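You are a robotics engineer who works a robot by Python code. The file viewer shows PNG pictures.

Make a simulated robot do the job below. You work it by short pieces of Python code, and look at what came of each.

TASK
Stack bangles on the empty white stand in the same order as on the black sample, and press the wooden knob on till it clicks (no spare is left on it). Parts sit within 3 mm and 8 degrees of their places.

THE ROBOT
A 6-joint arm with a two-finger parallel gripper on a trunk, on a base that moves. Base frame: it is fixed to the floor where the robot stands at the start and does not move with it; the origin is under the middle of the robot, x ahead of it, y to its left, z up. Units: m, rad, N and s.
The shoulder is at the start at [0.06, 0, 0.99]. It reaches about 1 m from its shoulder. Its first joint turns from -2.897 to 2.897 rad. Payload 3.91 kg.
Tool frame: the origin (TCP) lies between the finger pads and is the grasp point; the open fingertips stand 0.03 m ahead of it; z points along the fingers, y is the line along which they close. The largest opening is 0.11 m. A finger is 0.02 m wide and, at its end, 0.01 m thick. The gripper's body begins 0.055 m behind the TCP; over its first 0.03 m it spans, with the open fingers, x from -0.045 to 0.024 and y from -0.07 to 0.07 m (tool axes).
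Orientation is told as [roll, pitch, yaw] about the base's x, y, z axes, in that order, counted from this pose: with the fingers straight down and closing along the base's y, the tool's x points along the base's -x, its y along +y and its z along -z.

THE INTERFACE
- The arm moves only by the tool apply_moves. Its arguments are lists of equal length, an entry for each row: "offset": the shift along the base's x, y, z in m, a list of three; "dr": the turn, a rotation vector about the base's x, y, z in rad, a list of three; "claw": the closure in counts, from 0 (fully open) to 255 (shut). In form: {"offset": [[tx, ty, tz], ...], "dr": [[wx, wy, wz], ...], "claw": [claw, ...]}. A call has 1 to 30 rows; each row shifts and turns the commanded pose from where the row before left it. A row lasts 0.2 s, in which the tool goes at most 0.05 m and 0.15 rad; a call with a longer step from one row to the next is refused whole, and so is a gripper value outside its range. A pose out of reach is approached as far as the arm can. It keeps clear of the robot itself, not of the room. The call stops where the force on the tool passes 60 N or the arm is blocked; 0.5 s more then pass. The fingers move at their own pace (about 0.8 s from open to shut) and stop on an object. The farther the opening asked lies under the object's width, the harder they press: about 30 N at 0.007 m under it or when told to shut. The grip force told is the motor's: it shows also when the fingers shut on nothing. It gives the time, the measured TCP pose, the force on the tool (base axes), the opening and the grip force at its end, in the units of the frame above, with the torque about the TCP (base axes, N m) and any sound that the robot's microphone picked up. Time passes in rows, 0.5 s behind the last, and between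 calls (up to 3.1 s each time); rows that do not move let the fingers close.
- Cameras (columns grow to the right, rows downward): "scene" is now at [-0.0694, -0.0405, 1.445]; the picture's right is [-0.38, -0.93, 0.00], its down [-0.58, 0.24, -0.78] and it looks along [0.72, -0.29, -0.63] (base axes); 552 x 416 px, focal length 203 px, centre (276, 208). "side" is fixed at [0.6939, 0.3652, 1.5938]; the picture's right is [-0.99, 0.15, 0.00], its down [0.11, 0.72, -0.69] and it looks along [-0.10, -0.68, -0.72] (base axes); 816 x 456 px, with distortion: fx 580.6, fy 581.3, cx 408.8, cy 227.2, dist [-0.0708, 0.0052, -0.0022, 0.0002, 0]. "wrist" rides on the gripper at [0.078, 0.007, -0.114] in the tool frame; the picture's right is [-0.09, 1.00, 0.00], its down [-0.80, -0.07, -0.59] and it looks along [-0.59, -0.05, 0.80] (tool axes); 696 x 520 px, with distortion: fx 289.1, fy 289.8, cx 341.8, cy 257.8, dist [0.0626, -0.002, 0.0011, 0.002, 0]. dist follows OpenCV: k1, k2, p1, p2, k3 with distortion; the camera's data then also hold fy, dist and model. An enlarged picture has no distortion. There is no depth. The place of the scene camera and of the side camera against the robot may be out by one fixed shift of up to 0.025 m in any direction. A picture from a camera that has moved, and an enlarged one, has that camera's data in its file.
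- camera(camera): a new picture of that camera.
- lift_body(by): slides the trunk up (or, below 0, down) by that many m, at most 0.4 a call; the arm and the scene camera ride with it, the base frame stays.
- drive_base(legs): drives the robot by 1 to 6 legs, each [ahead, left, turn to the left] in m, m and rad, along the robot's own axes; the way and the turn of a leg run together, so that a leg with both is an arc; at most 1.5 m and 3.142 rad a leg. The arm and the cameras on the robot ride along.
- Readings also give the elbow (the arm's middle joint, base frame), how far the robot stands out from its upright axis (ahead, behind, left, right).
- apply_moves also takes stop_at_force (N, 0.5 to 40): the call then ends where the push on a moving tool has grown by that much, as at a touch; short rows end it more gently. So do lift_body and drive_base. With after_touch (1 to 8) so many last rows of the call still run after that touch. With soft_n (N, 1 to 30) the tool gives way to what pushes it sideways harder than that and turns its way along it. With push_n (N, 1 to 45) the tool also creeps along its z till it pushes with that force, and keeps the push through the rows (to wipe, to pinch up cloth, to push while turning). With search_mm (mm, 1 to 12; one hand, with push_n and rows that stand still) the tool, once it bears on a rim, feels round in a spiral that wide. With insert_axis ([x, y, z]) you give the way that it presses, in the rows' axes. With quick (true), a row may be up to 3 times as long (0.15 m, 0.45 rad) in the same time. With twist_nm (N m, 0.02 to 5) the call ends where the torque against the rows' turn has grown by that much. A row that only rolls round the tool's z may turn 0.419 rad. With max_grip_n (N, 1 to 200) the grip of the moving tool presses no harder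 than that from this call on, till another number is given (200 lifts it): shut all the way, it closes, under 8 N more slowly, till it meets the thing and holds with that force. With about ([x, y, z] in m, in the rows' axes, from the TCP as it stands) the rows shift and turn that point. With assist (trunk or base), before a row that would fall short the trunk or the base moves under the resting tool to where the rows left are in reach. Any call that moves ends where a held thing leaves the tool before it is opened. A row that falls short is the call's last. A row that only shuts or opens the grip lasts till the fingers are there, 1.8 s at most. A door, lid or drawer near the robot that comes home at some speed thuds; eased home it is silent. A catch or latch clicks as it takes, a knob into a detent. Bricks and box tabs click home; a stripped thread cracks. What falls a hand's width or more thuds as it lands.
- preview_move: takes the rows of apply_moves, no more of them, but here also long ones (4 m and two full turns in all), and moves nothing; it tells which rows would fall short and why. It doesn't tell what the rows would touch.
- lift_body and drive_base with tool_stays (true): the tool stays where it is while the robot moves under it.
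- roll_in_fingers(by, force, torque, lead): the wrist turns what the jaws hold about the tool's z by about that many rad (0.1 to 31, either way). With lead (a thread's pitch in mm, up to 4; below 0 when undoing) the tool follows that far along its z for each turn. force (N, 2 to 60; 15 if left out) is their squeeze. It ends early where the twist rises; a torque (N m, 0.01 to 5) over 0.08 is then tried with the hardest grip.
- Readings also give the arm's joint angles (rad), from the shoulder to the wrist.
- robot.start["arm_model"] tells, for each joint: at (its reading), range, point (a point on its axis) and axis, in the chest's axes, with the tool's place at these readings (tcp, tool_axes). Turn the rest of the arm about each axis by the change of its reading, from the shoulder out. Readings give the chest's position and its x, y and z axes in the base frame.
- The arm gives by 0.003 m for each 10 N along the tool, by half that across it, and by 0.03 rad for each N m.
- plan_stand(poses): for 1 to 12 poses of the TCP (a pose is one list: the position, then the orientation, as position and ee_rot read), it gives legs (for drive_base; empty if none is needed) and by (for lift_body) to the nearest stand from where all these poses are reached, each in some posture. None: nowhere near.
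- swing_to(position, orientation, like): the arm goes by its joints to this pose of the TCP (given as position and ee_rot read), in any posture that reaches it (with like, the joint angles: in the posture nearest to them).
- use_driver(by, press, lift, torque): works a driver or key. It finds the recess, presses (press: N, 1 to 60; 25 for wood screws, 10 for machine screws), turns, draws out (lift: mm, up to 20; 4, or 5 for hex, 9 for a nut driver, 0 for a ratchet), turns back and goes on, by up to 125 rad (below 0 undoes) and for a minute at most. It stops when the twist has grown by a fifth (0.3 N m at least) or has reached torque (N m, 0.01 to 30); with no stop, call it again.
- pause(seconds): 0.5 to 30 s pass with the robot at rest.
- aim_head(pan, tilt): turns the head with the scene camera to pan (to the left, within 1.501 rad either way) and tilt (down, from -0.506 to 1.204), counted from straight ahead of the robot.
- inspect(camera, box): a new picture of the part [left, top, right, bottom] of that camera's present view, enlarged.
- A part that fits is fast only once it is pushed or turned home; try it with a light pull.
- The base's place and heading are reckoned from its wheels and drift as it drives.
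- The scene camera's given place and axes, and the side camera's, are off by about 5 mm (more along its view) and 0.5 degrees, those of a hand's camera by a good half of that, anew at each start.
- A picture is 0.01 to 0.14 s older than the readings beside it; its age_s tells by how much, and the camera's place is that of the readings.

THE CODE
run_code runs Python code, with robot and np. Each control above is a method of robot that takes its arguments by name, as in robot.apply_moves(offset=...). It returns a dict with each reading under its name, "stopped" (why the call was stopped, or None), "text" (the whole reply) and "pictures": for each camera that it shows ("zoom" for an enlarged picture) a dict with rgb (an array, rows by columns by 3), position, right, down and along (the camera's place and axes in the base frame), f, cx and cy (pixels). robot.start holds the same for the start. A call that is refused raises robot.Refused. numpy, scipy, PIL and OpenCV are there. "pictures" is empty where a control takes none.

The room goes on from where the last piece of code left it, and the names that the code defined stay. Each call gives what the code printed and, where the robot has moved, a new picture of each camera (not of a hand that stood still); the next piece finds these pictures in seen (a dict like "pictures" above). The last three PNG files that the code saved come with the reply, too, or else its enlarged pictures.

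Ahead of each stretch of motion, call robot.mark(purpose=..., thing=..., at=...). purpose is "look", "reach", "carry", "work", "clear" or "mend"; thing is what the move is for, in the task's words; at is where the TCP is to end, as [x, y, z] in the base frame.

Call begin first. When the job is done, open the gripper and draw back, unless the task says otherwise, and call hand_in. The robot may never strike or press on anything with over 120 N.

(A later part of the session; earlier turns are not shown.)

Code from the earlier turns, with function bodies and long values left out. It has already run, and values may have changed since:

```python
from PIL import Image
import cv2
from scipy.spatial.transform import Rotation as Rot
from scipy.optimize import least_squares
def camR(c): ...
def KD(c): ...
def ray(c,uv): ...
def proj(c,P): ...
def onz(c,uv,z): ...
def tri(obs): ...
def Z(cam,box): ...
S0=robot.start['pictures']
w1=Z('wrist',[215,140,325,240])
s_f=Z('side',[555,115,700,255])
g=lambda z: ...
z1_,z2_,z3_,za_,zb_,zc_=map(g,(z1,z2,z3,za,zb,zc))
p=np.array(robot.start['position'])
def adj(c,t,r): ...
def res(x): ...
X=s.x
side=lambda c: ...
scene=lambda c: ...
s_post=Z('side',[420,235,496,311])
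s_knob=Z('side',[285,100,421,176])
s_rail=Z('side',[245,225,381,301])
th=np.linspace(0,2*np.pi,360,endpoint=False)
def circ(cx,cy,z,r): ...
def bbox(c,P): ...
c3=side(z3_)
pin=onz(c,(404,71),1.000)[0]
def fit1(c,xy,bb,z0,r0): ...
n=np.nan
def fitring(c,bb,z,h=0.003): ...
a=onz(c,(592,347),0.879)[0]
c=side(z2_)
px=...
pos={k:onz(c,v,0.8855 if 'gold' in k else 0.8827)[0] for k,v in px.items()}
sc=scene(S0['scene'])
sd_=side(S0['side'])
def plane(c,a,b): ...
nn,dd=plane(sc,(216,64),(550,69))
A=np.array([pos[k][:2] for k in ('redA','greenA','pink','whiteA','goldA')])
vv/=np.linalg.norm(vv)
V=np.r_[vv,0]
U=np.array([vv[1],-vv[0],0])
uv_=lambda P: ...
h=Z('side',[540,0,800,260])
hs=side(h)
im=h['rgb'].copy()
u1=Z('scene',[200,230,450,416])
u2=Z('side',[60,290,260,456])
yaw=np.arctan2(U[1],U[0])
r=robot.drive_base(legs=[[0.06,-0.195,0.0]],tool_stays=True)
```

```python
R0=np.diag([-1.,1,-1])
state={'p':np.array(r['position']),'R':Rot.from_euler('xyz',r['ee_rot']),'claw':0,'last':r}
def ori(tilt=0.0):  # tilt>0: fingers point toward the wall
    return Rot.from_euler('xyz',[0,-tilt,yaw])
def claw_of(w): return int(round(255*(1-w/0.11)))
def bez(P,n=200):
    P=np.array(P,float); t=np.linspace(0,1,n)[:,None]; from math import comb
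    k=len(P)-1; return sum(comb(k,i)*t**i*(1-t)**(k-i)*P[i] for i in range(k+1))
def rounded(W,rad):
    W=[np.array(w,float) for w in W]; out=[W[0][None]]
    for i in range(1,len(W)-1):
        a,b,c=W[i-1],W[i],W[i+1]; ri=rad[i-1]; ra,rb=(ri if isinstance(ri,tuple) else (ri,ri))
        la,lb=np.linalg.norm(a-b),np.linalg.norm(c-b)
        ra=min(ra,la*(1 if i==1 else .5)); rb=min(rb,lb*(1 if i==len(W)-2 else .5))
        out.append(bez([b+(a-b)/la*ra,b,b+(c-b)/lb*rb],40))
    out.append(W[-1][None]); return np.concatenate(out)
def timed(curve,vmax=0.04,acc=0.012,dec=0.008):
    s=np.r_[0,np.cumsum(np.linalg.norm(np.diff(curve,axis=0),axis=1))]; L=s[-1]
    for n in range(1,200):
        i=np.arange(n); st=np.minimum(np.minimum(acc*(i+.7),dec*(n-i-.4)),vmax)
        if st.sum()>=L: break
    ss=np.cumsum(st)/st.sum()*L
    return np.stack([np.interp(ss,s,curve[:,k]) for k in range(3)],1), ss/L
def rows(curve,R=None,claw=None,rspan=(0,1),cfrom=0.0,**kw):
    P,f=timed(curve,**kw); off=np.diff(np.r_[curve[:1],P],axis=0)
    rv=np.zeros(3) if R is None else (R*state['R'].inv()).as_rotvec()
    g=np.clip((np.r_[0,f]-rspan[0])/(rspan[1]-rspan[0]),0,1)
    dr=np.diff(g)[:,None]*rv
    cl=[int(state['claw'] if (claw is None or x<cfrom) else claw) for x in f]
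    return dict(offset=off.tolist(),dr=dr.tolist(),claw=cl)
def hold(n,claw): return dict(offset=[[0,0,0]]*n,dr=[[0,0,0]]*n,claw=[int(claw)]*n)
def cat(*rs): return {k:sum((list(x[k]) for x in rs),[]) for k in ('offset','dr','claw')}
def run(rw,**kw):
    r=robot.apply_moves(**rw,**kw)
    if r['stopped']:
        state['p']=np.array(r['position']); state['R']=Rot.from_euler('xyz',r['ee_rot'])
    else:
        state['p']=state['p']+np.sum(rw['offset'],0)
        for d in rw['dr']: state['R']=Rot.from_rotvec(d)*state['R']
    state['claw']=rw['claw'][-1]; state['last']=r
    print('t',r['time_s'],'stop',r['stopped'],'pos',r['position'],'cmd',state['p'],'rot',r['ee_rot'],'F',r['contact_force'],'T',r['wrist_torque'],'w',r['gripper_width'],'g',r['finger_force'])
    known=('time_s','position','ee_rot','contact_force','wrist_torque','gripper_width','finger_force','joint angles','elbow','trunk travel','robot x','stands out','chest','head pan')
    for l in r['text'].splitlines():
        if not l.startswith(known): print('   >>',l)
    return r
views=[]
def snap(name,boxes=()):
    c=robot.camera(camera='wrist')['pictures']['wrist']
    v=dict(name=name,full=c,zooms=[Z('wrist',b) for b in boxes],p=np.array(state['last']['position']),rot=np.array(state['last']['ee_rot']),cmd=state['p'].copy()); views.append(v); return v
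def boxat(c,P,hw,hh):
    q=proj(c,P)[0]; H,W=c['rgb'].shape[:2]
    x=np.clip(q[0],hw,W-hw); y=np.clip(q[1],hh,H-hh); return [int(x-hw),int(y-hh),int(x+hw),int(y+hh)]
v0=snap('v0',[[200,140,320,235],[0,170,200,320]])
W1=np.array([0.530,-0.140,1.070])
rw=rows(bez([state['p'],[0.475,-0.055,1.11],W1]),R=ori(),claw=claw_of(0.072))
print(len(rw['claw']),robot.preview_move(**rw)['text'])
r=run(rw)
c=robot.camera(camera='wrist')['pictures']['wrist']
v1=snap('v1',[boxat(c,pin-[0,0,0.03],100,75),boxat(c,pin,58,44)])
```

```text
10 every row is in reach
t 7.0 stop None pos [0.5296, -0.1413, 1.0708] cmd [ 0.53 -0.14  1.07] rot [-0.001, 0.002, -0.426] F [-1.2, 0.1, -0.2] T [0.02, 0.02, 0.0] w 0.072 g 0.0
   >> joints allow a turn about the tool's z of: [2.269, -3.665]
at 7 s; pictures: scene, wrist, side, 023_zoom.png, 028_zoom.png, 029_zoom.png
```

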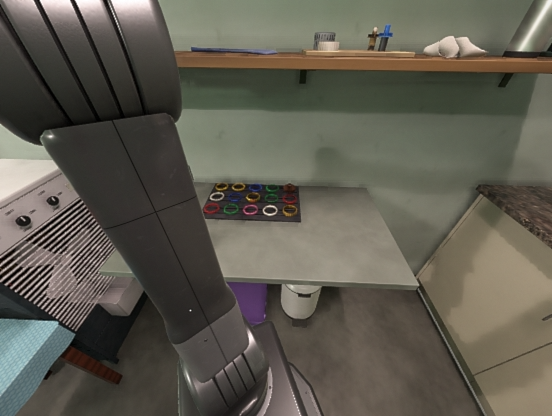

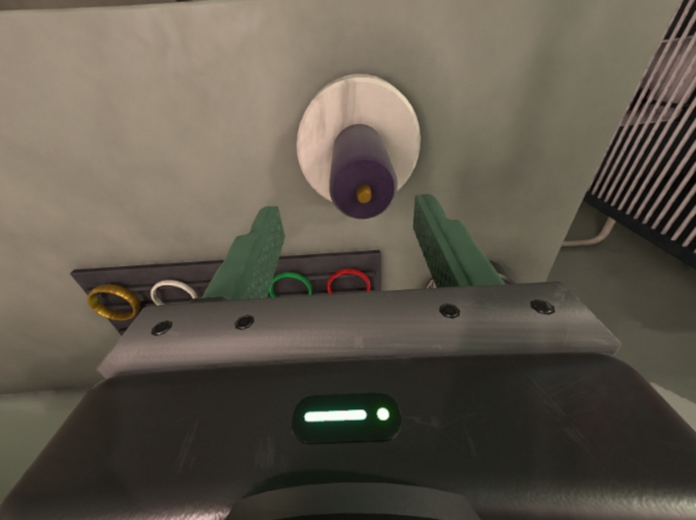

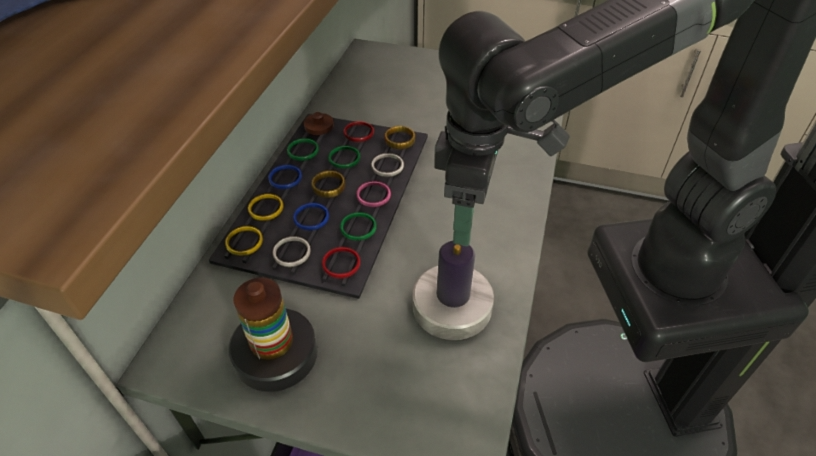

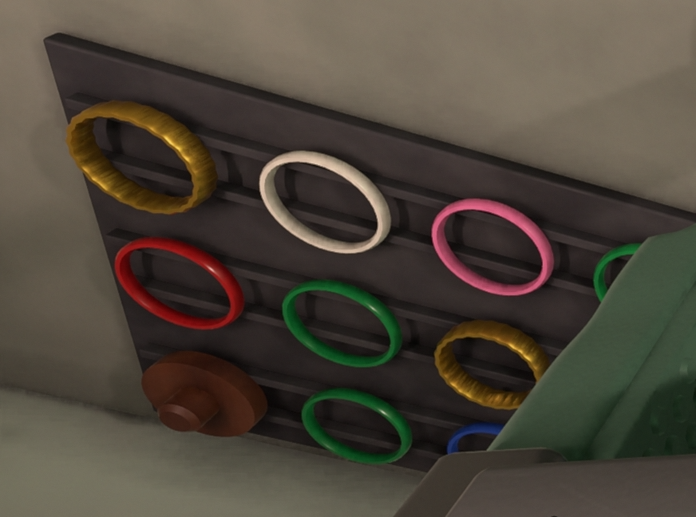

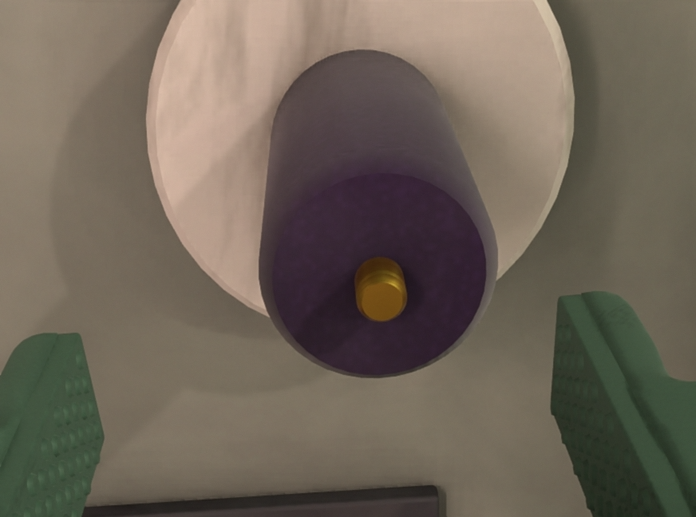

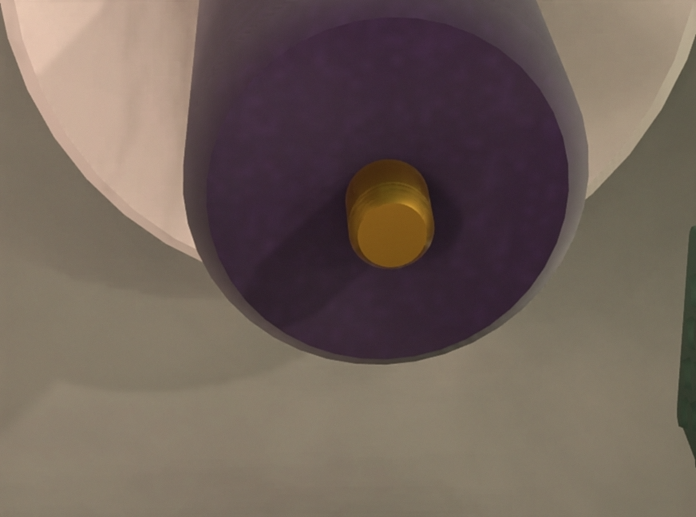

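```python
a,b=v1['zooms']
print({k:v for k,v in a.items() if k!='rgb'})
def f(x):
    return np.r_[bbox(b,circ(x[0],x[1],x[2],0.0218))-[207,17,568,359.5], proj(b,[x[0],x[1],x[2]+x[3]])[0]-[391.5,235], bbox(a,circ(x[0],x[1],x[2]-x[4],0.0247))[1]-49.5, (bbox(a,circ(x[0],x[1],x[2]-x[4]-0.002,0.06))-[146,0,575,0])[[0,2]]]
s=least_squares(f,[.54,-.13,.99,.01,.092],x_scale=.01); print(s.x,s.fun)
def toolpts(v,Q): return v['p']+(Rot.from_euler('xyz',v['rot']).as_matrix()@R0@np.array(Q,float).T).T
Q=[[0.01,-0.036,0.03],[-0.01,-0.036,0.03],[0.01,0.036,0.03],[-0.01,0.036,0.03]]
print(proj(a,toolpts(v1,Q)))
fl=Z('wrist',[215,185,331,272]); fr=Z('wrist',[370,175,486,262]); sf=Z('side',[420,180,500,260])
outs=[]
for c_,cc in ((fl,fl),(fr,fr),(sf,side(sf))):
    im=c_['rgb'].copy()
    for sy in (-1,1):
        for yy in (0.036,0.046):
            q=proj(cc,toolpts(v1,[[0.01,sy*yy,0.0],[0.01,sy*yy,0.03],[-0.01,sy*yy,0.03],[-0.01,sy*yy,0.0]])); cv2.polylines(im,[(q*16).round().astype(np.int32)],False,(255,0,0),1,cv2.LINE_AA,4)
    outs.append(im)
Image.fromarray(np.hstack(outs[:2])).save('f1.png'); Image.fromarray(outs[2]).save('f2.png'); Image.fromarray(v0['zooms'][0]['rgb']).save('f3.png')
```

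```text
{'position': array([ 0.4612, -0.1021,  1.1836]), 'right': array([ 0.4916,  0.8709, -0.0006]), 'down': array([ 0.7008, -0.3952,  0.5939]), 'along': array([ 0.5168, -0.2924, -0.8045]), 'f': 1013.7, 'cx': 303.3, 'cy': 513.0, 'age_s': 0.123}
[ 0.5429 -0.1305  0.9879  0.0102  0.0934] [ 0.0659  1.5904 -0.1266 -1.1647  0.6726 -0.0978 -1.0875 -1.6704  0.2061]
[[ 64.0823 340.1515]
 [ 91.3324 447.9895]
 [530.7616 302.3418]
 [525.2233 415.3154]]
at 7 s; pictures: f1.png, f2.png, f3.png
```

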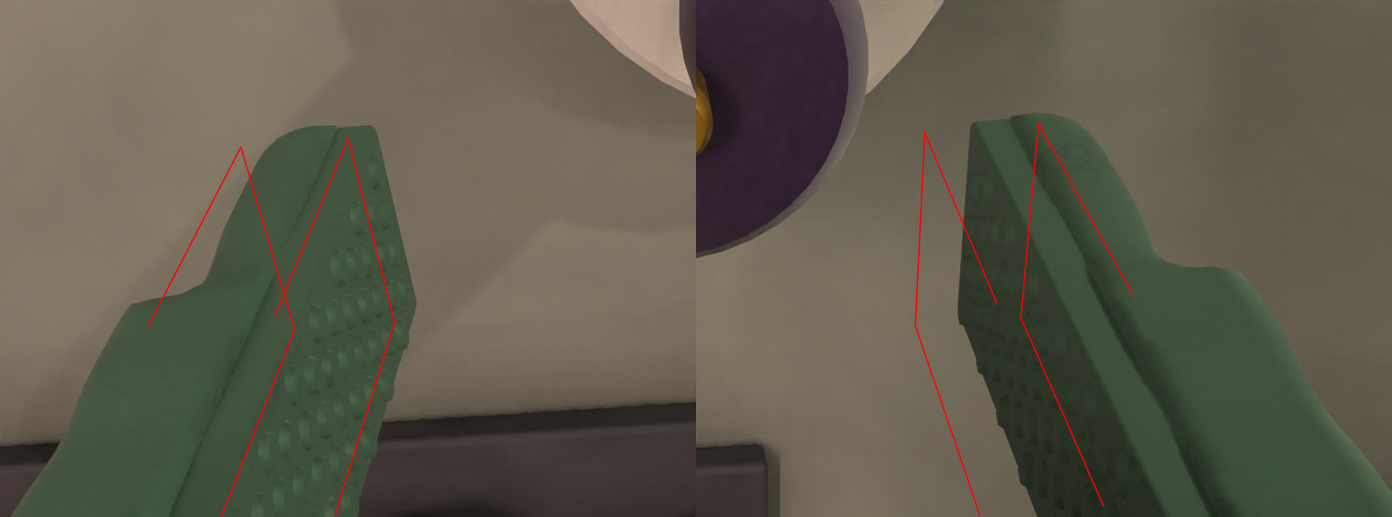

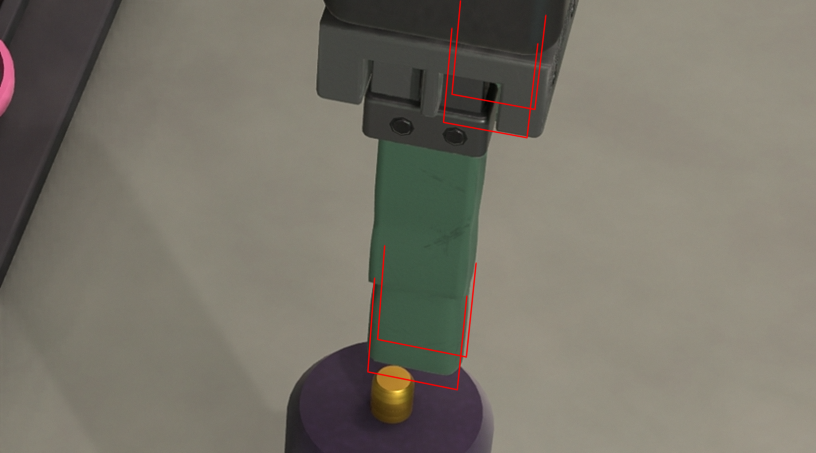

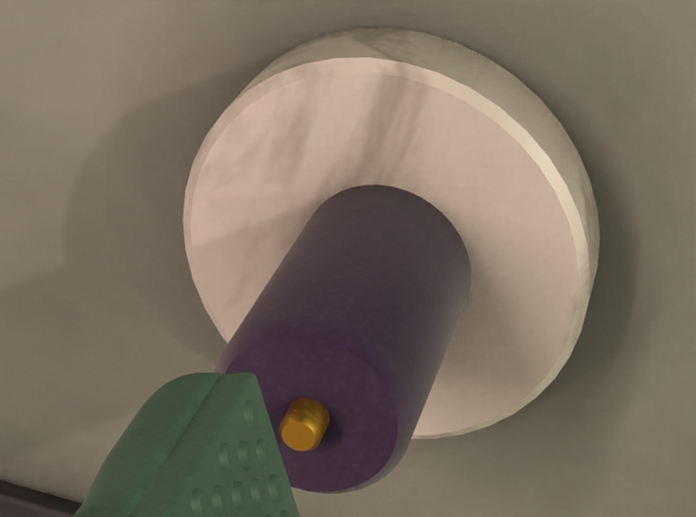

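```python
v1['fl'],v1['fr'],v1['sf']=fl,fr,sf
H=np.array([0.710,-0.417,0.960])
rw=rows(bez([state['p'],[0.70,-0.40,1.05],H]))
print(len(rw['claw']),robot.preview_move(**rw)['text'])
r=run(rw); print(r['elbow'],r['chest position'])
c=robot.camera(camera='wrist')['pictures']['wrist']
sf2=Z('side',boxat(side(S0['side']),pos['goldB']+[0,0,0.035],68,38))
v2=snap('v2',[[130,0,570,330],boxat(c,pos['goldB'],80,60)]); v2['sf']=sf2
```

```text
13 every row is in reach
t 10.7 stop None pos [0.711, -0.415, 0.9598] cmd [ 0.71  -0.417  0.96 ] rot [0.001, 0.002, -0.426] F [-0.1, -0.2, -0.6] T [-0.03, -0.03, 0.02] w 0.072 g 0.0
   >> joints allow a turn about the tool's z of: [2.793, -3.142]
[0.4031, -0.267, 1.3113] [0.0641, -0.1896, 0.9908]
at 11 s; pictures: scene, wrist, side, 037_zoom.png, 039_zoom.png, 040_zoom.png
```

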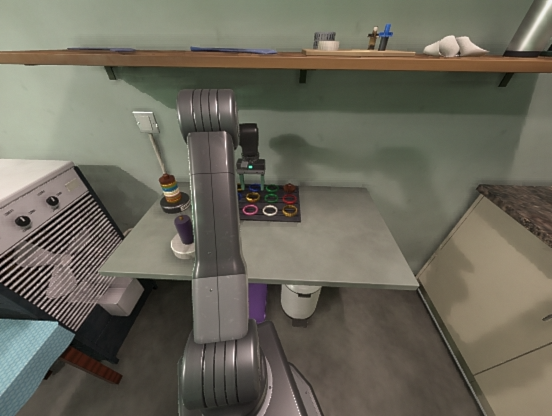

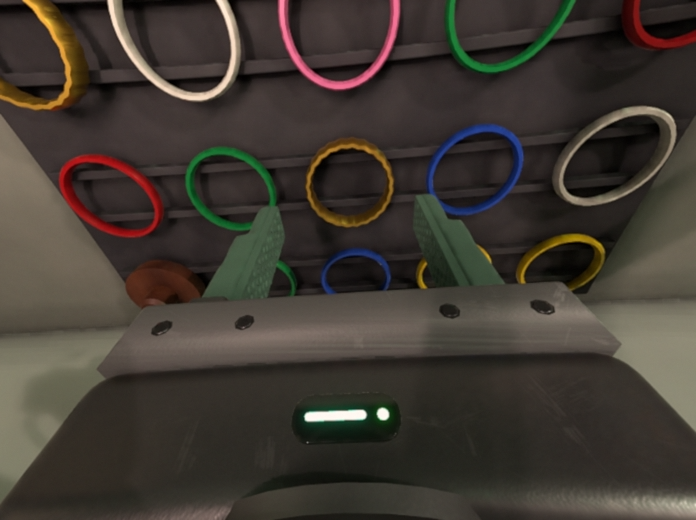

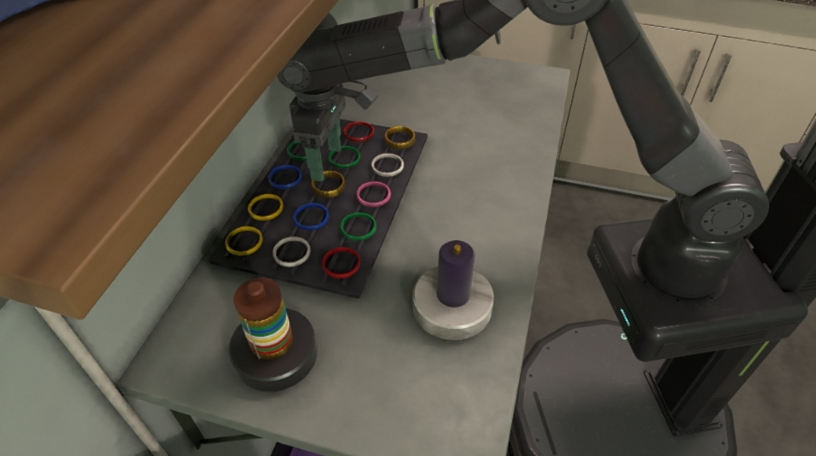

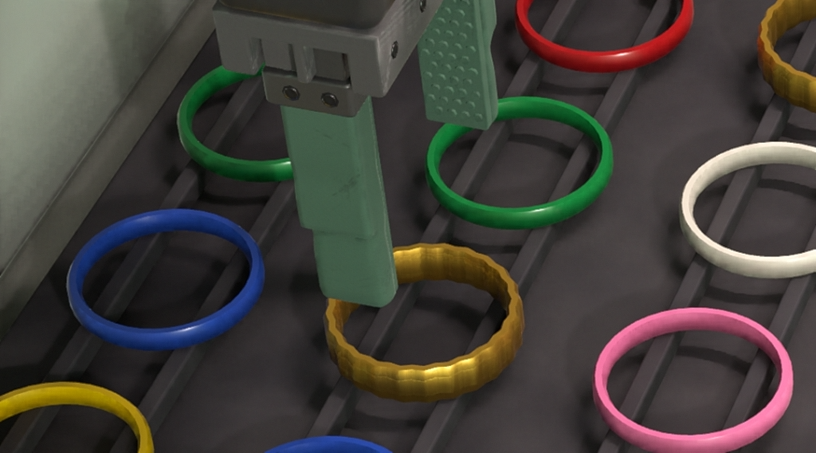

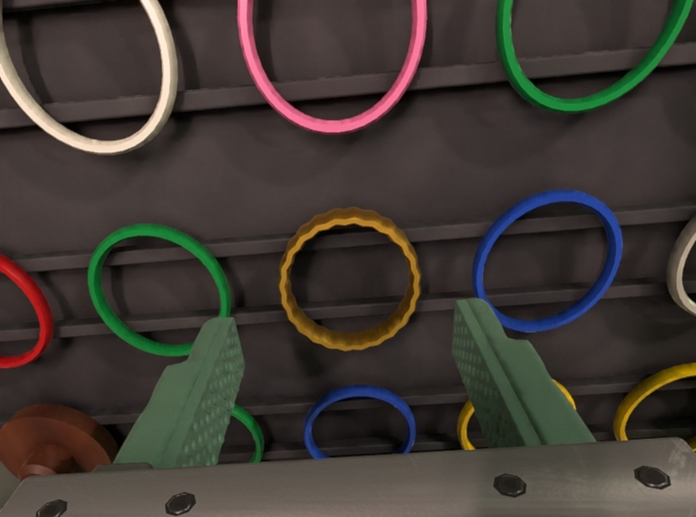

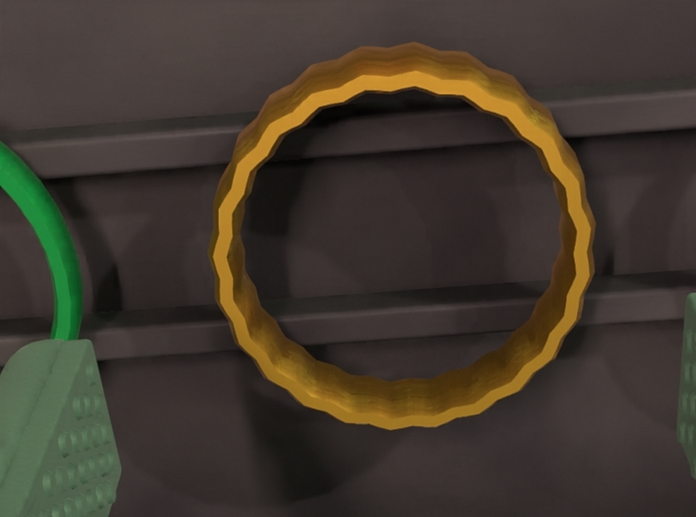

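```python
from scipy.ndimage import map_coordinates, gaussian_filter
th=np.linspace(0,2*np.pi,120,endpoint=False)
ang=np.linspace(0,2*np.pi,16,endpoint=False); DIRS=np.c_[np.cos(ang),np.sin(ang)]
def ringpts(P,Ro,h,e=0.0011):
    return np.concatenate([circ(P[0],P[1],P[2]+z,r) for z,r in ((0,Ro),(h*.28,Ro-e*.27),(-h*.28,Ro-e*.27),(h/2,Ro-e),(-h/2,Ro-e))])
def support(c,pts): return (proj(c,pts)@DIRS.T).max(0)
def score(im,name):
    im=gaussian_filter(im.astype(float),(0.6,0.6,0)); R,G,B=im[...,0],im[...,1],im[...,2]
    if name.startswith('red'): return (R-G-40)
    if name.startswith('green'): return (G-R-22)
    if name.startswith('blue'): return (B-R-28)
    if name.startswith('pink'): return (R-110)
    if name.startswith('white'): return (G-92)
    if name.startswith('yel'): return (R-B-60)
    if name.startswith('gold'): return (R-B-30)
def meas(c,cadj,name,P,Ro=0.0293,h=0.007):
    q=proj(cadj,ringpts(P,Ro,h)); H_,W_=c['rgb'].shape[:2]
    if q.min()<3 or q[:,0].max()>W_-4 or q[:,1].max()>H_-4: return None
    sc_=cv2.resize(score(c['rgb'],name),None,fx=3,fy=3,interpolation=cv2.INTER_LINEAR)
    nl,lab,st,cen=cv2.connectedComponentsWithStats((sc_>0).astype(np.uint8))
    pb=np.r_[q.min(0),q.max(0)]; bb=np.c_[st[:,:2],st[:,:2]+st[:,2:4]]/3
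    e=np.abs(bb-pb).max(1); e[0]=1e9; i=e.argmin()
    sz=(pb[2:]-pb[:2]); 
    if e[i]>0.2*sz.max() or np.abs((bb[i,2:]-bb[i,:2])/sz-1).max()>0.08: return None
    yy,xx=np.nonzero(lab==i); pts=(np.c_[xx,yy]+.5)/3-.5
    return (pts@DIRS.T).max(0)+1/6
def Rtool(v): return Rot.from_euler('xyz',v['rot']).as_matrix()@R0
def wr(c,v,tw,rw_,dp=np.zeros(3)): return adj(c,Rtool(v)@tw+dp,Rtool(v)@rw_)
v2['zooms']+= [Z('wrist',boxat(v2['full'],pos[k],90,68)) for k in ('redB','whiteB','yel1')]
vs=dict(p=p,rot=np.array(robot.start['ee_rot']))
tw0=np.array([0,-0.003,0.]); 
M=[]
for kind,v,cs in (('side',None,[z2_,s_knob,s_rail,sf2]),('w',v0,[v0['zooms'][1]]),('w',v2,v2['zooms'])):
    for c_ in cs:
        ca=side(c_) if kind=='side' else wr(c_,v,tw0,np.zeros(3))
        got=[]
        for k in pos:
            if (c_ is sf2 and k in('goldB','greenB','greenC')) or (v is v2 and k in ('greenB','blueC','yel2','greenC','yel1')) or (v is v0 and k=='goldB'): continue
            m=meas(c_,ca,k,pos[k],h=0.013 if 'gold' in k else 0.007)
            if m is not None: M.append((kind,v,c_,k,m)); got.append(k)
        print(kind,v and v['name'],got)
keys=list(pos)
def unpack(x):
    d=dict(ts=x[0:3],rs=x[3:6],tw=x[6:9],rw=x[9:12],dp={'v0':x[12:15],'v1':x[15:18],'v2':x[18:21],'s':x[21:24]},post=x[24:27],rtop=x[27],hpin=x[28],zr=x[29],Ro=x[30],h=x[31],Rg=x[32],hg=x[33],fy=x[34],fz=x[35],fx=x[36],hp=x[37],rp=x[38],xy=dict(zip(keys,x[39:].reshape(-1,2)))); return d
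def res2(x,verbose=False):
    d=unpack(x); r={}
    r['prior']=np.r_[(d['ts']-X[:3])/0.008,d['rs']/0.007,d['tw']/0.0025,d['rw']/0.005,x[12:21]/0.0006,x[21:24]/[0.002,0.002,0.0008],d['fy']/0.0007,d['fz']/0.0007,d['fx']/0.0007]
    sd=lambda c:adj(c,d['ts'],d['rs']); w=lambda c,v:wr(c,v,d['tw'],d['rw'],d['dp'][v['name']])
    for i,(kind,v,c_,k,m) in enumerate(M):
        Ro,h=(d['Rg'],d['hg']) if 'gold' in k else (d['Ro'],d['h'])
        r[f'{i}{kind}{k}']=(support(sd(c_) if kind=='side' else w(c_,v),ringpts(np.r_[d['xy'][k],d['zr']+h/2],Ro,h))-m)/2
    P=d['post']; pn=P+[0,0,d['hpin']]; top=circ(*P,d['rtop']); bot=circ(P[0],P[1],P[2]-d['hp'],d['rp'])
    r['post']=np.r_[bbox(w(b,v1),top)-[207,17,568,359.5],proj(w(b,v1),pn)[0]-[391.5,235],bbox(w(a,v1),bot)[1]-49.5,proj(w(v0['zooms'][0],v0),pn)[0]-[299,436],bbox(w(v0['zooms'][0],v0),bot)[1:3]-[184.5,471],bbox(sd(s_post),top)-[306,30,498,174.5],proj(sd(s_post),pn)[0]-[404,71],bbox(sd(s_post),bot)[[0,2,3]]-[280,481,430.5]]/1.2
    F=lambda sx,y:[sx*(0.01+d['fx']),y+np.sign(y)*d['fy'],0.03+d['fz']]
    tp=lambda v,Q:toolpts(v,Q)+d['dp'][v.get('name','s')]
    r['fw']=np.r_[(proj(w(fl,v1),tp(v1,[F(1,-.036),F(-1,-.036)]))-[(375,125),(416,304)]).ravel(),(proj(w(fr,v1),tp(v1,[F(1,.036),F(-1,.036)]))-[(276,122),(262,322)]).ravel(),(proj(w(v0['zooms'][0],v0),tp(v0,[F(1,-.0549)]))-[(257,373)]).ravel()]/3
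    r['fs']=np.r_[(proj(sd(sf2),tp(v2,[F(1,-.036),F(-1,-.036)]))-[(488,130),(427,120)]).ravel(),(proj(sd(s_f),tp(vs,[F(1,-.0549),F(-1,-.0549)]))-[(288,139),(229,144.5)]).ravel()]/2
    if verbose:
        for k,v in r.items(): print(k,np.round(v,1) if k in('prior','post','fw','fs') else np.round(np.abs(v).max(),1),end='; ')
    return np.concatenate(list(r.values()))
x0=np.r_[X[:3]+X[3:6],X[6:9],tw0,np.zeros(15),0.542,-0.134,0.989,0.0218,0.01,0.879,0.0293,0.007,0.0293,0.013,0,0,0,0.093,0.0247,np.concatenate([pos[k][:2] for k in keys])]
s2=least_squares(res2,x0,x_scale=0.003,loss='soft_l1'); res2(s2.x,True); D=unpack(s2.x); E=unpack(np.sqrt(np.diag(np.linalg.inv(s2.jac.T@s2.jac))))
print()
for k in D: print(k,D[k],'' if k in('xy','dp') else E[k])
```

```text
side None ['redA', 'greenA', 'pink', 'whiteA', 'goldA', 'whiteB', 'blueB', 'goldB', 'greenB', 'redB', 'yel1', 'yel2', 'blueC', 'greenC']
side None ['goldA', 'greenB', 'redB', 'greenC']
side None ['redA', 'whiteB']
side None ['blueC']
w v0 ['pink', 'whiteA', 'goldA', 'greenB', 'redB', 'greenC']
w v2 ['blueB', 'goldB']
w v2 ['goldB']
w v2 ['redB']
w v2 ['whiteB']
w v2 []
prior [ 0.6  0.5  0.1 -0.4  0.  -0.3 -0.7 -1.5  0.4  0.2  0.5 -1.5 -0.6 -0.5  0.8  1.5  0.2  0.4 -0.7 -0.1 -0.8  0.8  1.4 -0.6  0.6 -0.1 -0.2]; 0sideredA 0.6; 1sidegreenA 0.5; 2sidepink 0.6; 3sidewhiteA 0.5; 4sidegoldA 0.7; 5sidewhiteB 0.4; 6sideblueB 0.5; 7sidegoldB 0.5; 8sidegreenB 0.6; 9sideredB 0.5; 10sideyel1 0.4; 11sideyel2 0.3; 12sideblueC 0.5; 13sidegreenC 0.4; 14sidegoldA 0.8; 15sidegreenB 0.4; 16sideredB 0.6; 17sidegreenC 0.4; 18sideredA 0.4; 19sidewhiteB 0.6; 20sideblueC 0.5; 21wpink 0.3; 22wwhiteA 0.2; 23wgoldA 0.5; 24wgreenB 0.3; 25wredB 0.4; 26wgreenC 0.4; 27wblueB 1.2; 28wgoldB 0.5; 29wgoldB 1.5; 30wredB 0.6; 31wwhiteB 6.5; post [-0.6  0.6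  0.3 -0.4  0.4  0.1 -0.2  0.1 -0.5 -0.1 -0.2  0.1  0.1  0.3  0.1  0.7 -0.2 -0.7 -0.6 -0.2]; fw [ 0.   0.6  0.6  2.5 -0.   1.2 -0.1 -1.1 -1.4 -6.1]; fs [ 0.3  1.7 -0.1  1.2 -0.1 -0.4  0.3 -0.1]; 
ts [-0.0053  0.0052 -0.0142] [0.0024 0.0017 0.0022]
rs [-0.0028  0.0002 -0.002 ] [0.0017 0.002  0.0024]
tw [-0.0016 -0.0039  0.001 ] [0.0007 0.0003 0.0012]
rw [ 0.0009  0.0024 -0.0077] [0.0013 0.0021 0.0021]
dp {'v0': array([-0.0003, -0.0003,  0.0005]), 'v1': array([0.0009, 0.0001, 0.0002]), 'v2': array([-0.0004, -0.    , -0.0005]), 's': array([ 0.0017,  0.0028, -0.0005])} 
post [ 0.5437 -0.134   0.9862] [0.0008 0.0005 0.0014]
rtop 0.02196061235116056 0.00013000816712879827
hpin 0.010358237902790803 0.00033161115001863846
zr 0.8779211812143884 0.001408872304373024
Ro 0.029934246065202914 9.845305216678906e-05
h 0.00711028036102862 0.0002496573063726071
Rg 0.03017320359351806 0.00016221876600738667
hg 0.012931390007332627 0.0005726858659495088
fy 0.00040641737830977837 0.00030757507163118377
fz -7.153294173689767e-05 0.0006853064265799668
fx -0.00014820196223356823 0.0002140017673796968
hp 0.09299040471890989 0.0007013787735685629
rp 0.024935418545150446 0.0002384166719470249
xy {'redA': array([ 0.703 , -0.2299]), 'greenA': array([ 0.669 , -0.3047]), 'pink': array([ 0.6346, -0.3794]), 'whiteA': array([ 0.6004, -0.4537]), 'goldA': array([ 0.5664, -0.5285]), 'whiteB': array([ 0.7802, -0.2652]), 'blueB': array([ 0.746 , -0.3398]), 'goldB': array([ 0.7119, -0.4146]), 'greenB': array([ 0.6778, -0.4888]), 'redB': array([ 0.6436, -0.5637]), 'yel1': array([ 0.8573, -0.3008]), 'yel2': array([ 0.8233, -0.3753]), 'blueC': array([ 0.789 , -0.4495]), 'greenC': array([ 0.7548, -0.524 ])}
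at 11 s; pictures: 042_zoom.png, 043_zoom.png, 044_zoom.png
```

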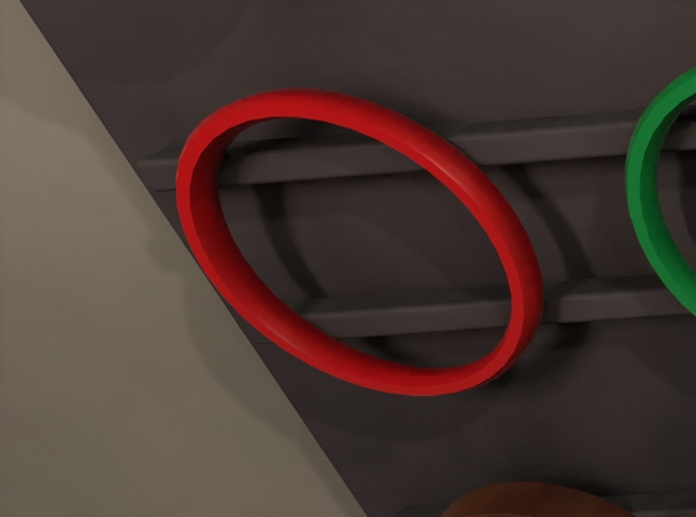

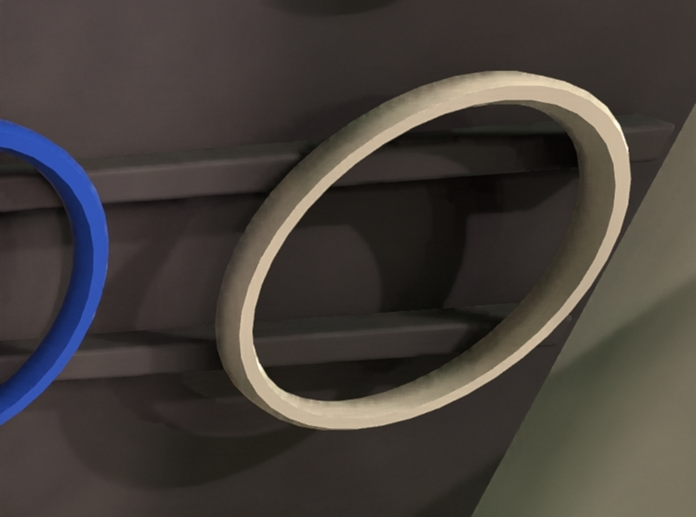

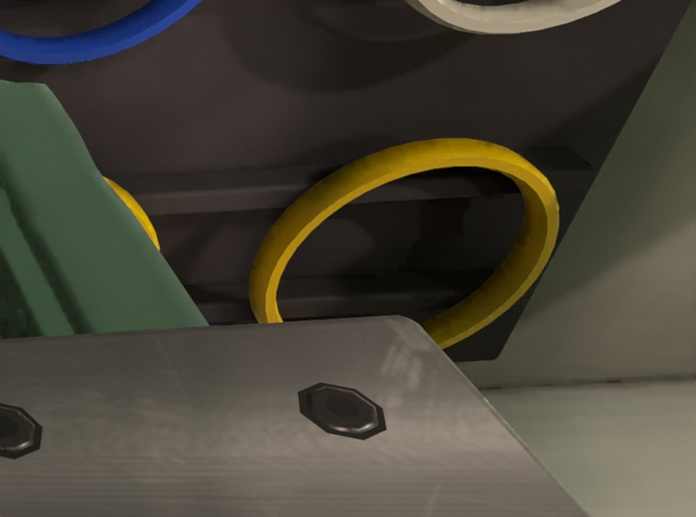

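```python
mount=np.array([0.078,0.007,-0.114])
for v,c_ in ((vs,S0['wrist']),(v0,v0['full']),(v0,v0['zooms'][0]),(v1,v1['full']),(v1,fl),(v2,v2['full']),(v2,v2['zooms'][-1])):
    Rt=Rtool(v); print(v.get('name'),Rt.T@(c_['position']-v['p']),'cam tcp',c_['position']-Rt@mount,'read',v['p'],'cmd',v.get('cmd'),(camR(c_)@Rt)[[0,2]].ravel())
```

```text
None [ 0.0773  0.0084 -0.1139] cam tcp [ 0.4384 -0.007   1.2274] read [ 0.4377 -0.0084  1.2275] cmd None [-0.0887  0.9961  0.0013 -0.5935 -0.0539  0.803 ]
v0 [ 0.0774  0.0079 -0.1148] cam tcp [ 0.4406 -0.0002  1.2274] read [ 0.44   -0.0011  1.2266] cmd [ 0.44   -0.0011  1.2266] [-0.0889  0.996   0.0007 -0.5918 -0.0534  0.8043]
v0 [ 0.0774  0.0079 -0.1148] cam tcp [ 0.4406 -0.0002  1.2274] read [ 0.44   -0.0011  1.2266] cmd [ 0.44   -0.0011  1.2266] [-0.0889  0.996   0.0007 -0.5918 -0.0534  0.8043]
v1 [ 0.0787  0.0073 -0.1127] cam tcp [ 0.5291 -0.1407  1.0695] read [ 0.5296 -0.1413  1.0708] cmd [ 0.53 -0.14  1.07] [-0.0878  0.9961 -0.0005 -0.5931 -0.0519  0.8034]
v1 [ 0.0787  0.0073 -0.1127] cam tcp [ 0.5291 -0.1407  1.0695] read [ 0.5296 -0.1413  1.0708] cmd [ 0.53 -0.14  1.07] [-0.0878  0.9961 -0.0005 -0.5931 -0.0519  0.8034]
v2 [ 0.0783  0.0068 -0.1148] cam tcp [ 0.7107 -0.4151  0.9606] read [ 0.711  -0.415   0.9598] cmd [ 0.71  -0.417  0.96 ] [-0.0896  0.996   0.0021 -0.5926 -0.055   0.8036]
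v2 [ 0.0783  0.0068 -0.1148] cam tcp [ 0.7107 -0.4151  0.9606] read [ 0.711  -0.415   0.9598] cmd [ 0.71  -0.417  0.96 ] [-0.0896  0.996   0.0021 -0.5926 -0.055   0.8036]
at 11 s; pictures: none, as the robot has not moved
```

```python
mount=np.array([0.078,0.0073,-0.114])
Rct=Rot.from_matrix([camR(c_)@Rtool(v) for v,c_ in ((vs,S0['wrist']),(v0,v0['full']),(v1,v1['full']),(v2,v2['full']))]).mean().as_matrix()
def campose(c):
    Rt=camR(c).T@Rct; return c['position']-Rt@mount, Rot.from_matrix(Rt@R0).as_euler('xyz')
for v,c_ in ((vs,S0['wrist']),(v0,v0['full']),(v1,v1['full']),(v2,v2['full'])):
    v['read']=v['p']; v['p'],v['rot']=campose(c_); print(v['p'],v['rot'])
def snap(name,boxes=()):
    c=robot.camera(camera='wrist')['pictures']['wrist']; pp,rr=campose(c)
    v=dict(name=name,full=c,zooms=[Z('wrist',b) for b in boxes],p=pp,rot=rr,read=np.array(state['last']['position']),cmd=state['p'].copy()); views.append(v); return v
M=[m for m in M if not (m[0]=='w' and m[3]=='whiteB')]
s2=least_squares(res2,s2.x,x_scale=0.003,loss='soft_l1'); res2(s2.x,True); D=unpack(s2.x); E=unpack(np.sqrt(np.diag(np.linalg.inv(s2.jac.T@s2.jac))))
print()
for k in D: print(k,D[k],'' if k in('xy','dp') else E[k])
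print(proj(wr(v0['zooms'][0],v0,D['tw'],D['rw']),toolpts(v0,[[0.01,-.0553,0.03],[-0.01,-.0553,0.03]])))
print(proj(wr(w1,vs,D['tw'],D['rw']),toolpts(vs,[[0.01,-.0553,0.03],[-0.01,-.0553,0.03]])))
```

```text
[ 0.4385 -0.0073  1.2275] [0.0005 0.0001 0.0001]
[ 0.4405 -0.0005  1.2273] [ 0.0013  0.0022 -0.0001]
[ 0.5291 -0.1408  1.0695] [ 0.0004  0.0016 -0.425 ]
[ 0.7104 -0.4156  0.9606] [-0.0002  0.0022 -0.4269]
prior [ 0.1  0.5 -0.1 -0.6 -0.1  0.1 -0.2 -1.3  0.3  0.6  0.4 -1.8 -0.3 -0.1 -0.1  1.3 -0.1  0.6 -0.5 -0.1 -0.2 -0.3  1.3 -0.3  1.1 -0.1 -0.3]; 0sideredA 0.6; 1sidegreenA 0.4; 2sidepink 0.7; 3sidewhiteA 0.5; 4sidegoldA 0.7; 5sidewhiteB 0.4; 6sideblueB 0.5; 7sidegoldB 0.5; 8sidegreenB 0.5; 9sideredB 0.5; 10sideyel1 0.3; 11sideyel2 0.3; 12sideblueC 0.5; 13sidegreenC 0.4; 14sidegoldA 0.7; 15sidegreenB 0.3; 16sideredB 0.5; 17sidegreenC 0.4; 18sideredA 0.3; 19sidewhiteB 0.5; 20sideblueC 0.6; 21wpink 0.3; 22wwhiteA 0.3; 23wgoldA 0.4; 24wgreenB 0.3; 25wredB 0.3; 26wgreenC 0.4; 27wblueB 1.3; 28wgoldB 0.4; 29wgoldB 1.5; 30wredB 0.5; post [-0.7  0.6  0.4 -0.3  0.2  0.1 -0.3 -0.2 -0.5  0.1  0.   0.1  0.3  0.1 -0.   0.5 -0.  -0.2 -0.4 -0.1]; fw [ 0.1 -0.3  0.4  0.7 -0.1  0.7 -0.2 -2.3 -0.4 -0.9]; fs [-0.6  0.  -0.9 -0.5 -0.3 -0.3  0.2 -0.1]; 
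ts [-0.0089  0.0056 -0.0154] [0.0024 0.0016 0.0024]
rs [-0.0045 -0.0008  0.0005] [0.0019 0.0019 0.0026]
tw [-0.0005 -0.0033  0.0009] [0.0006 0.0003 0.001 ]
rw [ 0.0032  0.0022 -0.0089] [0.0015 0.002  0.0019]
dp {'v0': array([-0.0002, -0.    , -0.    ]), 'v1': array([ 0.0008, -0.    ,  0.0004]), 'v2': array([-0.0003, -0.0001, -0.0001]), 's': array([-0.0005,  0.0025, -0.0002])} 
post [ 0.5423 -0.1334  0.9874] [0.0007 0.0005 0.0013]
rtop 0.02187084382781331 0.00013575584853905168
hpin 0.010286320704665909 0.0003276082865573963
zr 0.8792120313412817 0.0012382333446513084
Ro 0.0298864656289969 0.00010915006231372724
h 0.007326863195416884 0.00026665057482034047
Rg 0.03003625297135436 0.0001685593716356037
hg 0.01307762790213094 0.0005668412088567653
fy 0.0007514814504247293 0.00027807824055860577
fz -6.911251879184372e-05 0.0006827597921706124
fx -0.0001876293005198982 0.00020131056245715337
hp 0.09260390524580994 0.0007057724505131243
rp 0.02482166375921059 0.00020842120809773913
xy {'redA': array([ 0.7015, -0.2292]), 'greenA': array([ 0.6677, -0.304 ]), 'pink': array([ 0.6336, -0.3787]), 'whiteA': array([ 0.5996, -0.453 ]), 'goldA': array([ 0.5658, -0.5279]), 'whiteB': array([ 0.7786, -0.2644]), 'blueB': array([ 0.7446, -0.3393]), 'goldB': array([ 0.7107, -0.4138]), 'greenB': array([ 0.677, -0.488]), 'redB': array([ 0.643 , -0.5627]), 'yel1': array([ 0.8557, -0.2998]), 'yel2': array([ 0.8219, -0.3744]), 'blueC': array([ 0.7879, -0.4486]), 'greenC': array([ 0.754 , -0.5231])} 
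[[258.8409 368.1074]
 [311.011  537.3529]]
[[212.2783 349.9037]
 [261.8682 510.7789]]
at 11 s; pictures: none, as the robot has not moved
```

```python
side=lambda c:adj(c,D['ts'],D['rs'])
Wc=lambda c,v:wr(c,v,D['tw'],D['rw'])
XY=D['xy']; ZR=0.879; POST=D['post'].copy()
G=np.r_[XY['goldB'],0.9112]
robot.mark(purpose='reach',thing='gold bangle',at=G.tolist())
r=run(cat(rows(bez([state['p'],G-[0.0003,0.0007,0.0004]]),vmax=0.02,dec=0.006),hold(1,state['claw']),hold(1,255)),max_grip_n=9)
HB=[245,140,455,298]
def sidez(P,hw=68,hh=38): return Z('side',boxat(side(S0['side']),P,hw,hh))
v3=snap('g1',[HB]); v3['sf']=sidez(G-[0,0,0.02]); print(v3['p'],v3['rot'])
```

```text
t 13.2 stop None pos [0.711, -0.4141, 0.9119] cmd [ 0.7104 -0.4145  0.9108] rot [0.001, 0.002, -0.426] F [-0.2, 0.2, -0.2] T [-0.06, -0.01, 0.01] w 0.0593 g 6.8
   >> mean force: [0.04, 0.06, 0.13]
   >> joints allow a turn about the tool's z of: [2.793, -3.142]
[ 0.7103 -0.4141  0.91  ] [ 0.0006  0.0002 -0.4252]
at 13 s; pictures: scene, wrist, side, 047_zoom.png, 048_zoom.png
```

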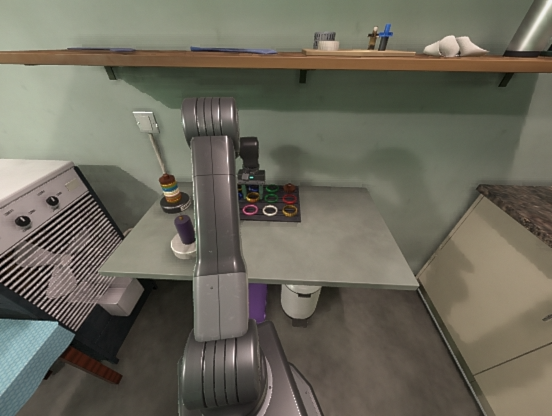

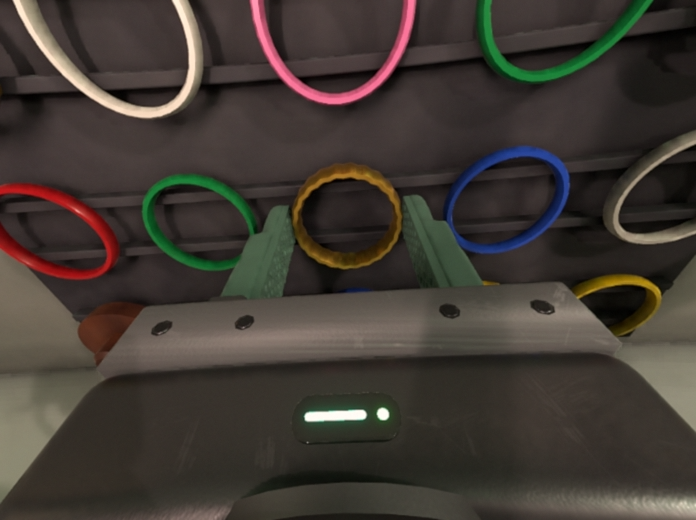

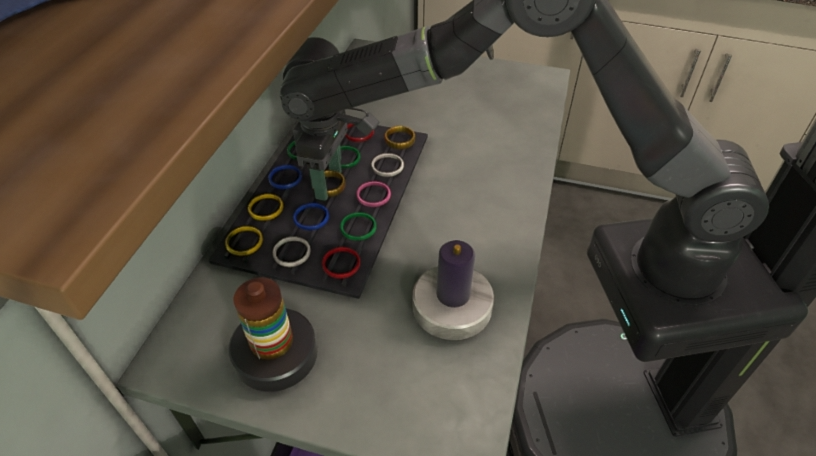

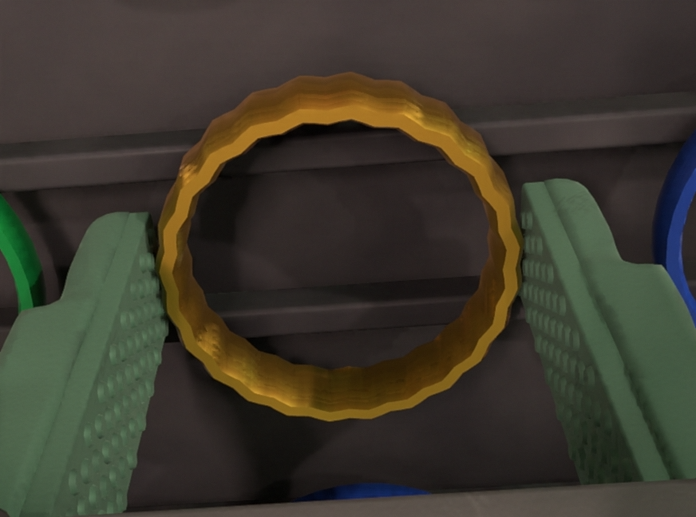

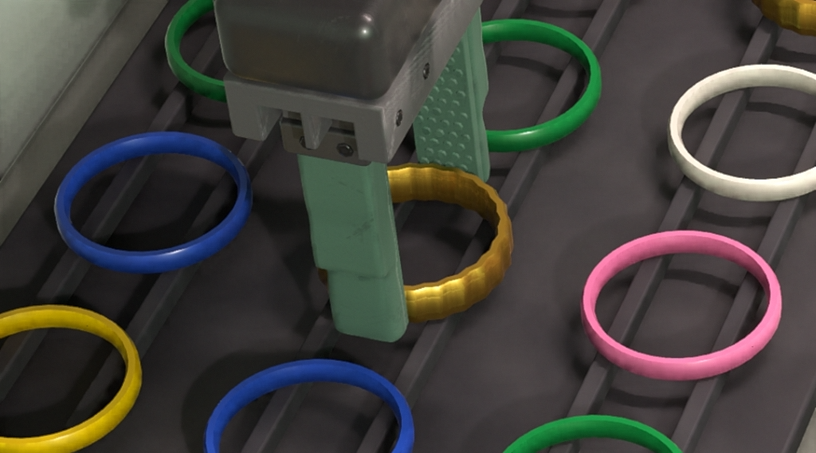

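```python
def held(v,name,c=None,verbose=True):
    c=c or v['zooms'][0]; ca=Wc(c,v); g='gold' in name; Ro,h=(D['Rg'],D['hg']) if g else (D['Ro'],D['h'])
    P0=toolpts(v,[[0,0,0.025]])[0]; m=meas(c,ca,name,P0,Ro,h)
    if m is None: print('no ring outline'); return None
    s=least_squares(lambda x:support(ca,ringpts(x,Ro,h))-m,P0,x_scale=0.003,loss='soft_l1',f_scale=2)
    print('ring',s.x,'in tool',Rtool(v).T@(s.x-v['p']),'res',np.round(s.fun,0)); return s.x
held(v3,'gold')
def carry(z=1.031,R=None,bias=np.zeros(3)):
    a=state['p']; b=np.r_[POST[:2],z]+bias
    cv=bez([a,a+[0,0,0.10],np.r_[a[:2]*.75+b[:2]*.25,1.055],np.r_[b[:2],1.075],b])
    return cv
cv=carry(); d=np.linalg.norm(cv[:,:2]-POST[:2],axis=1); print('min z near post',cv[(d<0.075)&(d>0.012),2].min(),cv[:,2].max())
robot.mark(purpose='carry',thing='gold bangle',at=[POST[0],POST[1],0.947])
r=run(rows(cv))
v4=snap('h1',[HB]); v4['sf']=sidez(POST+[0,0,0.005]); print(v4['p'],v4['rot']); held(v4,'gold')
def overlay(c,ca,curves,fn):
    im=c['rgb'].copy()
    for P in curves:
        for q in proj(ca,P)[::3]: cv2.circle(im,(int(round(q[0]*16)),int(round(q[1]*16))),14,(0,255,255),-1,cv2.LINE_AA,4)
    Image.fromarray(im).save(fn)
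overlay(v4['zooms'][0],Wc(v4['zooms'][0],v4),[circ(*POST,D['rtop']),circ(*(POST+[0,0,0.0102]),0.004)[::3]],'o1.png'); Image.fromarray(v4['sf']['rgb']).save('o2.png')
```

```text
ring [ 0.7098 -0.4139  0.8836] in tool [ 0.0005 -0.0001  0.0263] res [ 1.  0. -0. -1. -1. -1. -0.  0.  2.  2. -1. -1. -1. -1.  0.  2.]
min z near post 1.04443613123965 1.0532845681398064
t 14.8 stop stopped in row 6: the held thing left the tool; the commanded pose is now the measured one pos [0.6668, -0.3466, 1.0196] cmd [ 0.6668 -0.3466  1.0196] rot [-0.004, 0.001, -0.434] F [0.6, -1.2, -0.1] T [0.0, -0.03, 0.0] w 0.0511 g 0.1
   >> joints allow a turn about the tool's z of: [2.618, -3.142]
   >> stopped in row 6: the held thing left the tool; the commanded pose is now the measured one
[ 0.6672 -0.3465  1.0205] [-0.0018  0.0027 -0.4323]
no ring outline
at 17 s; pictures: scene, wrist, side, o1.png, o2.png
```

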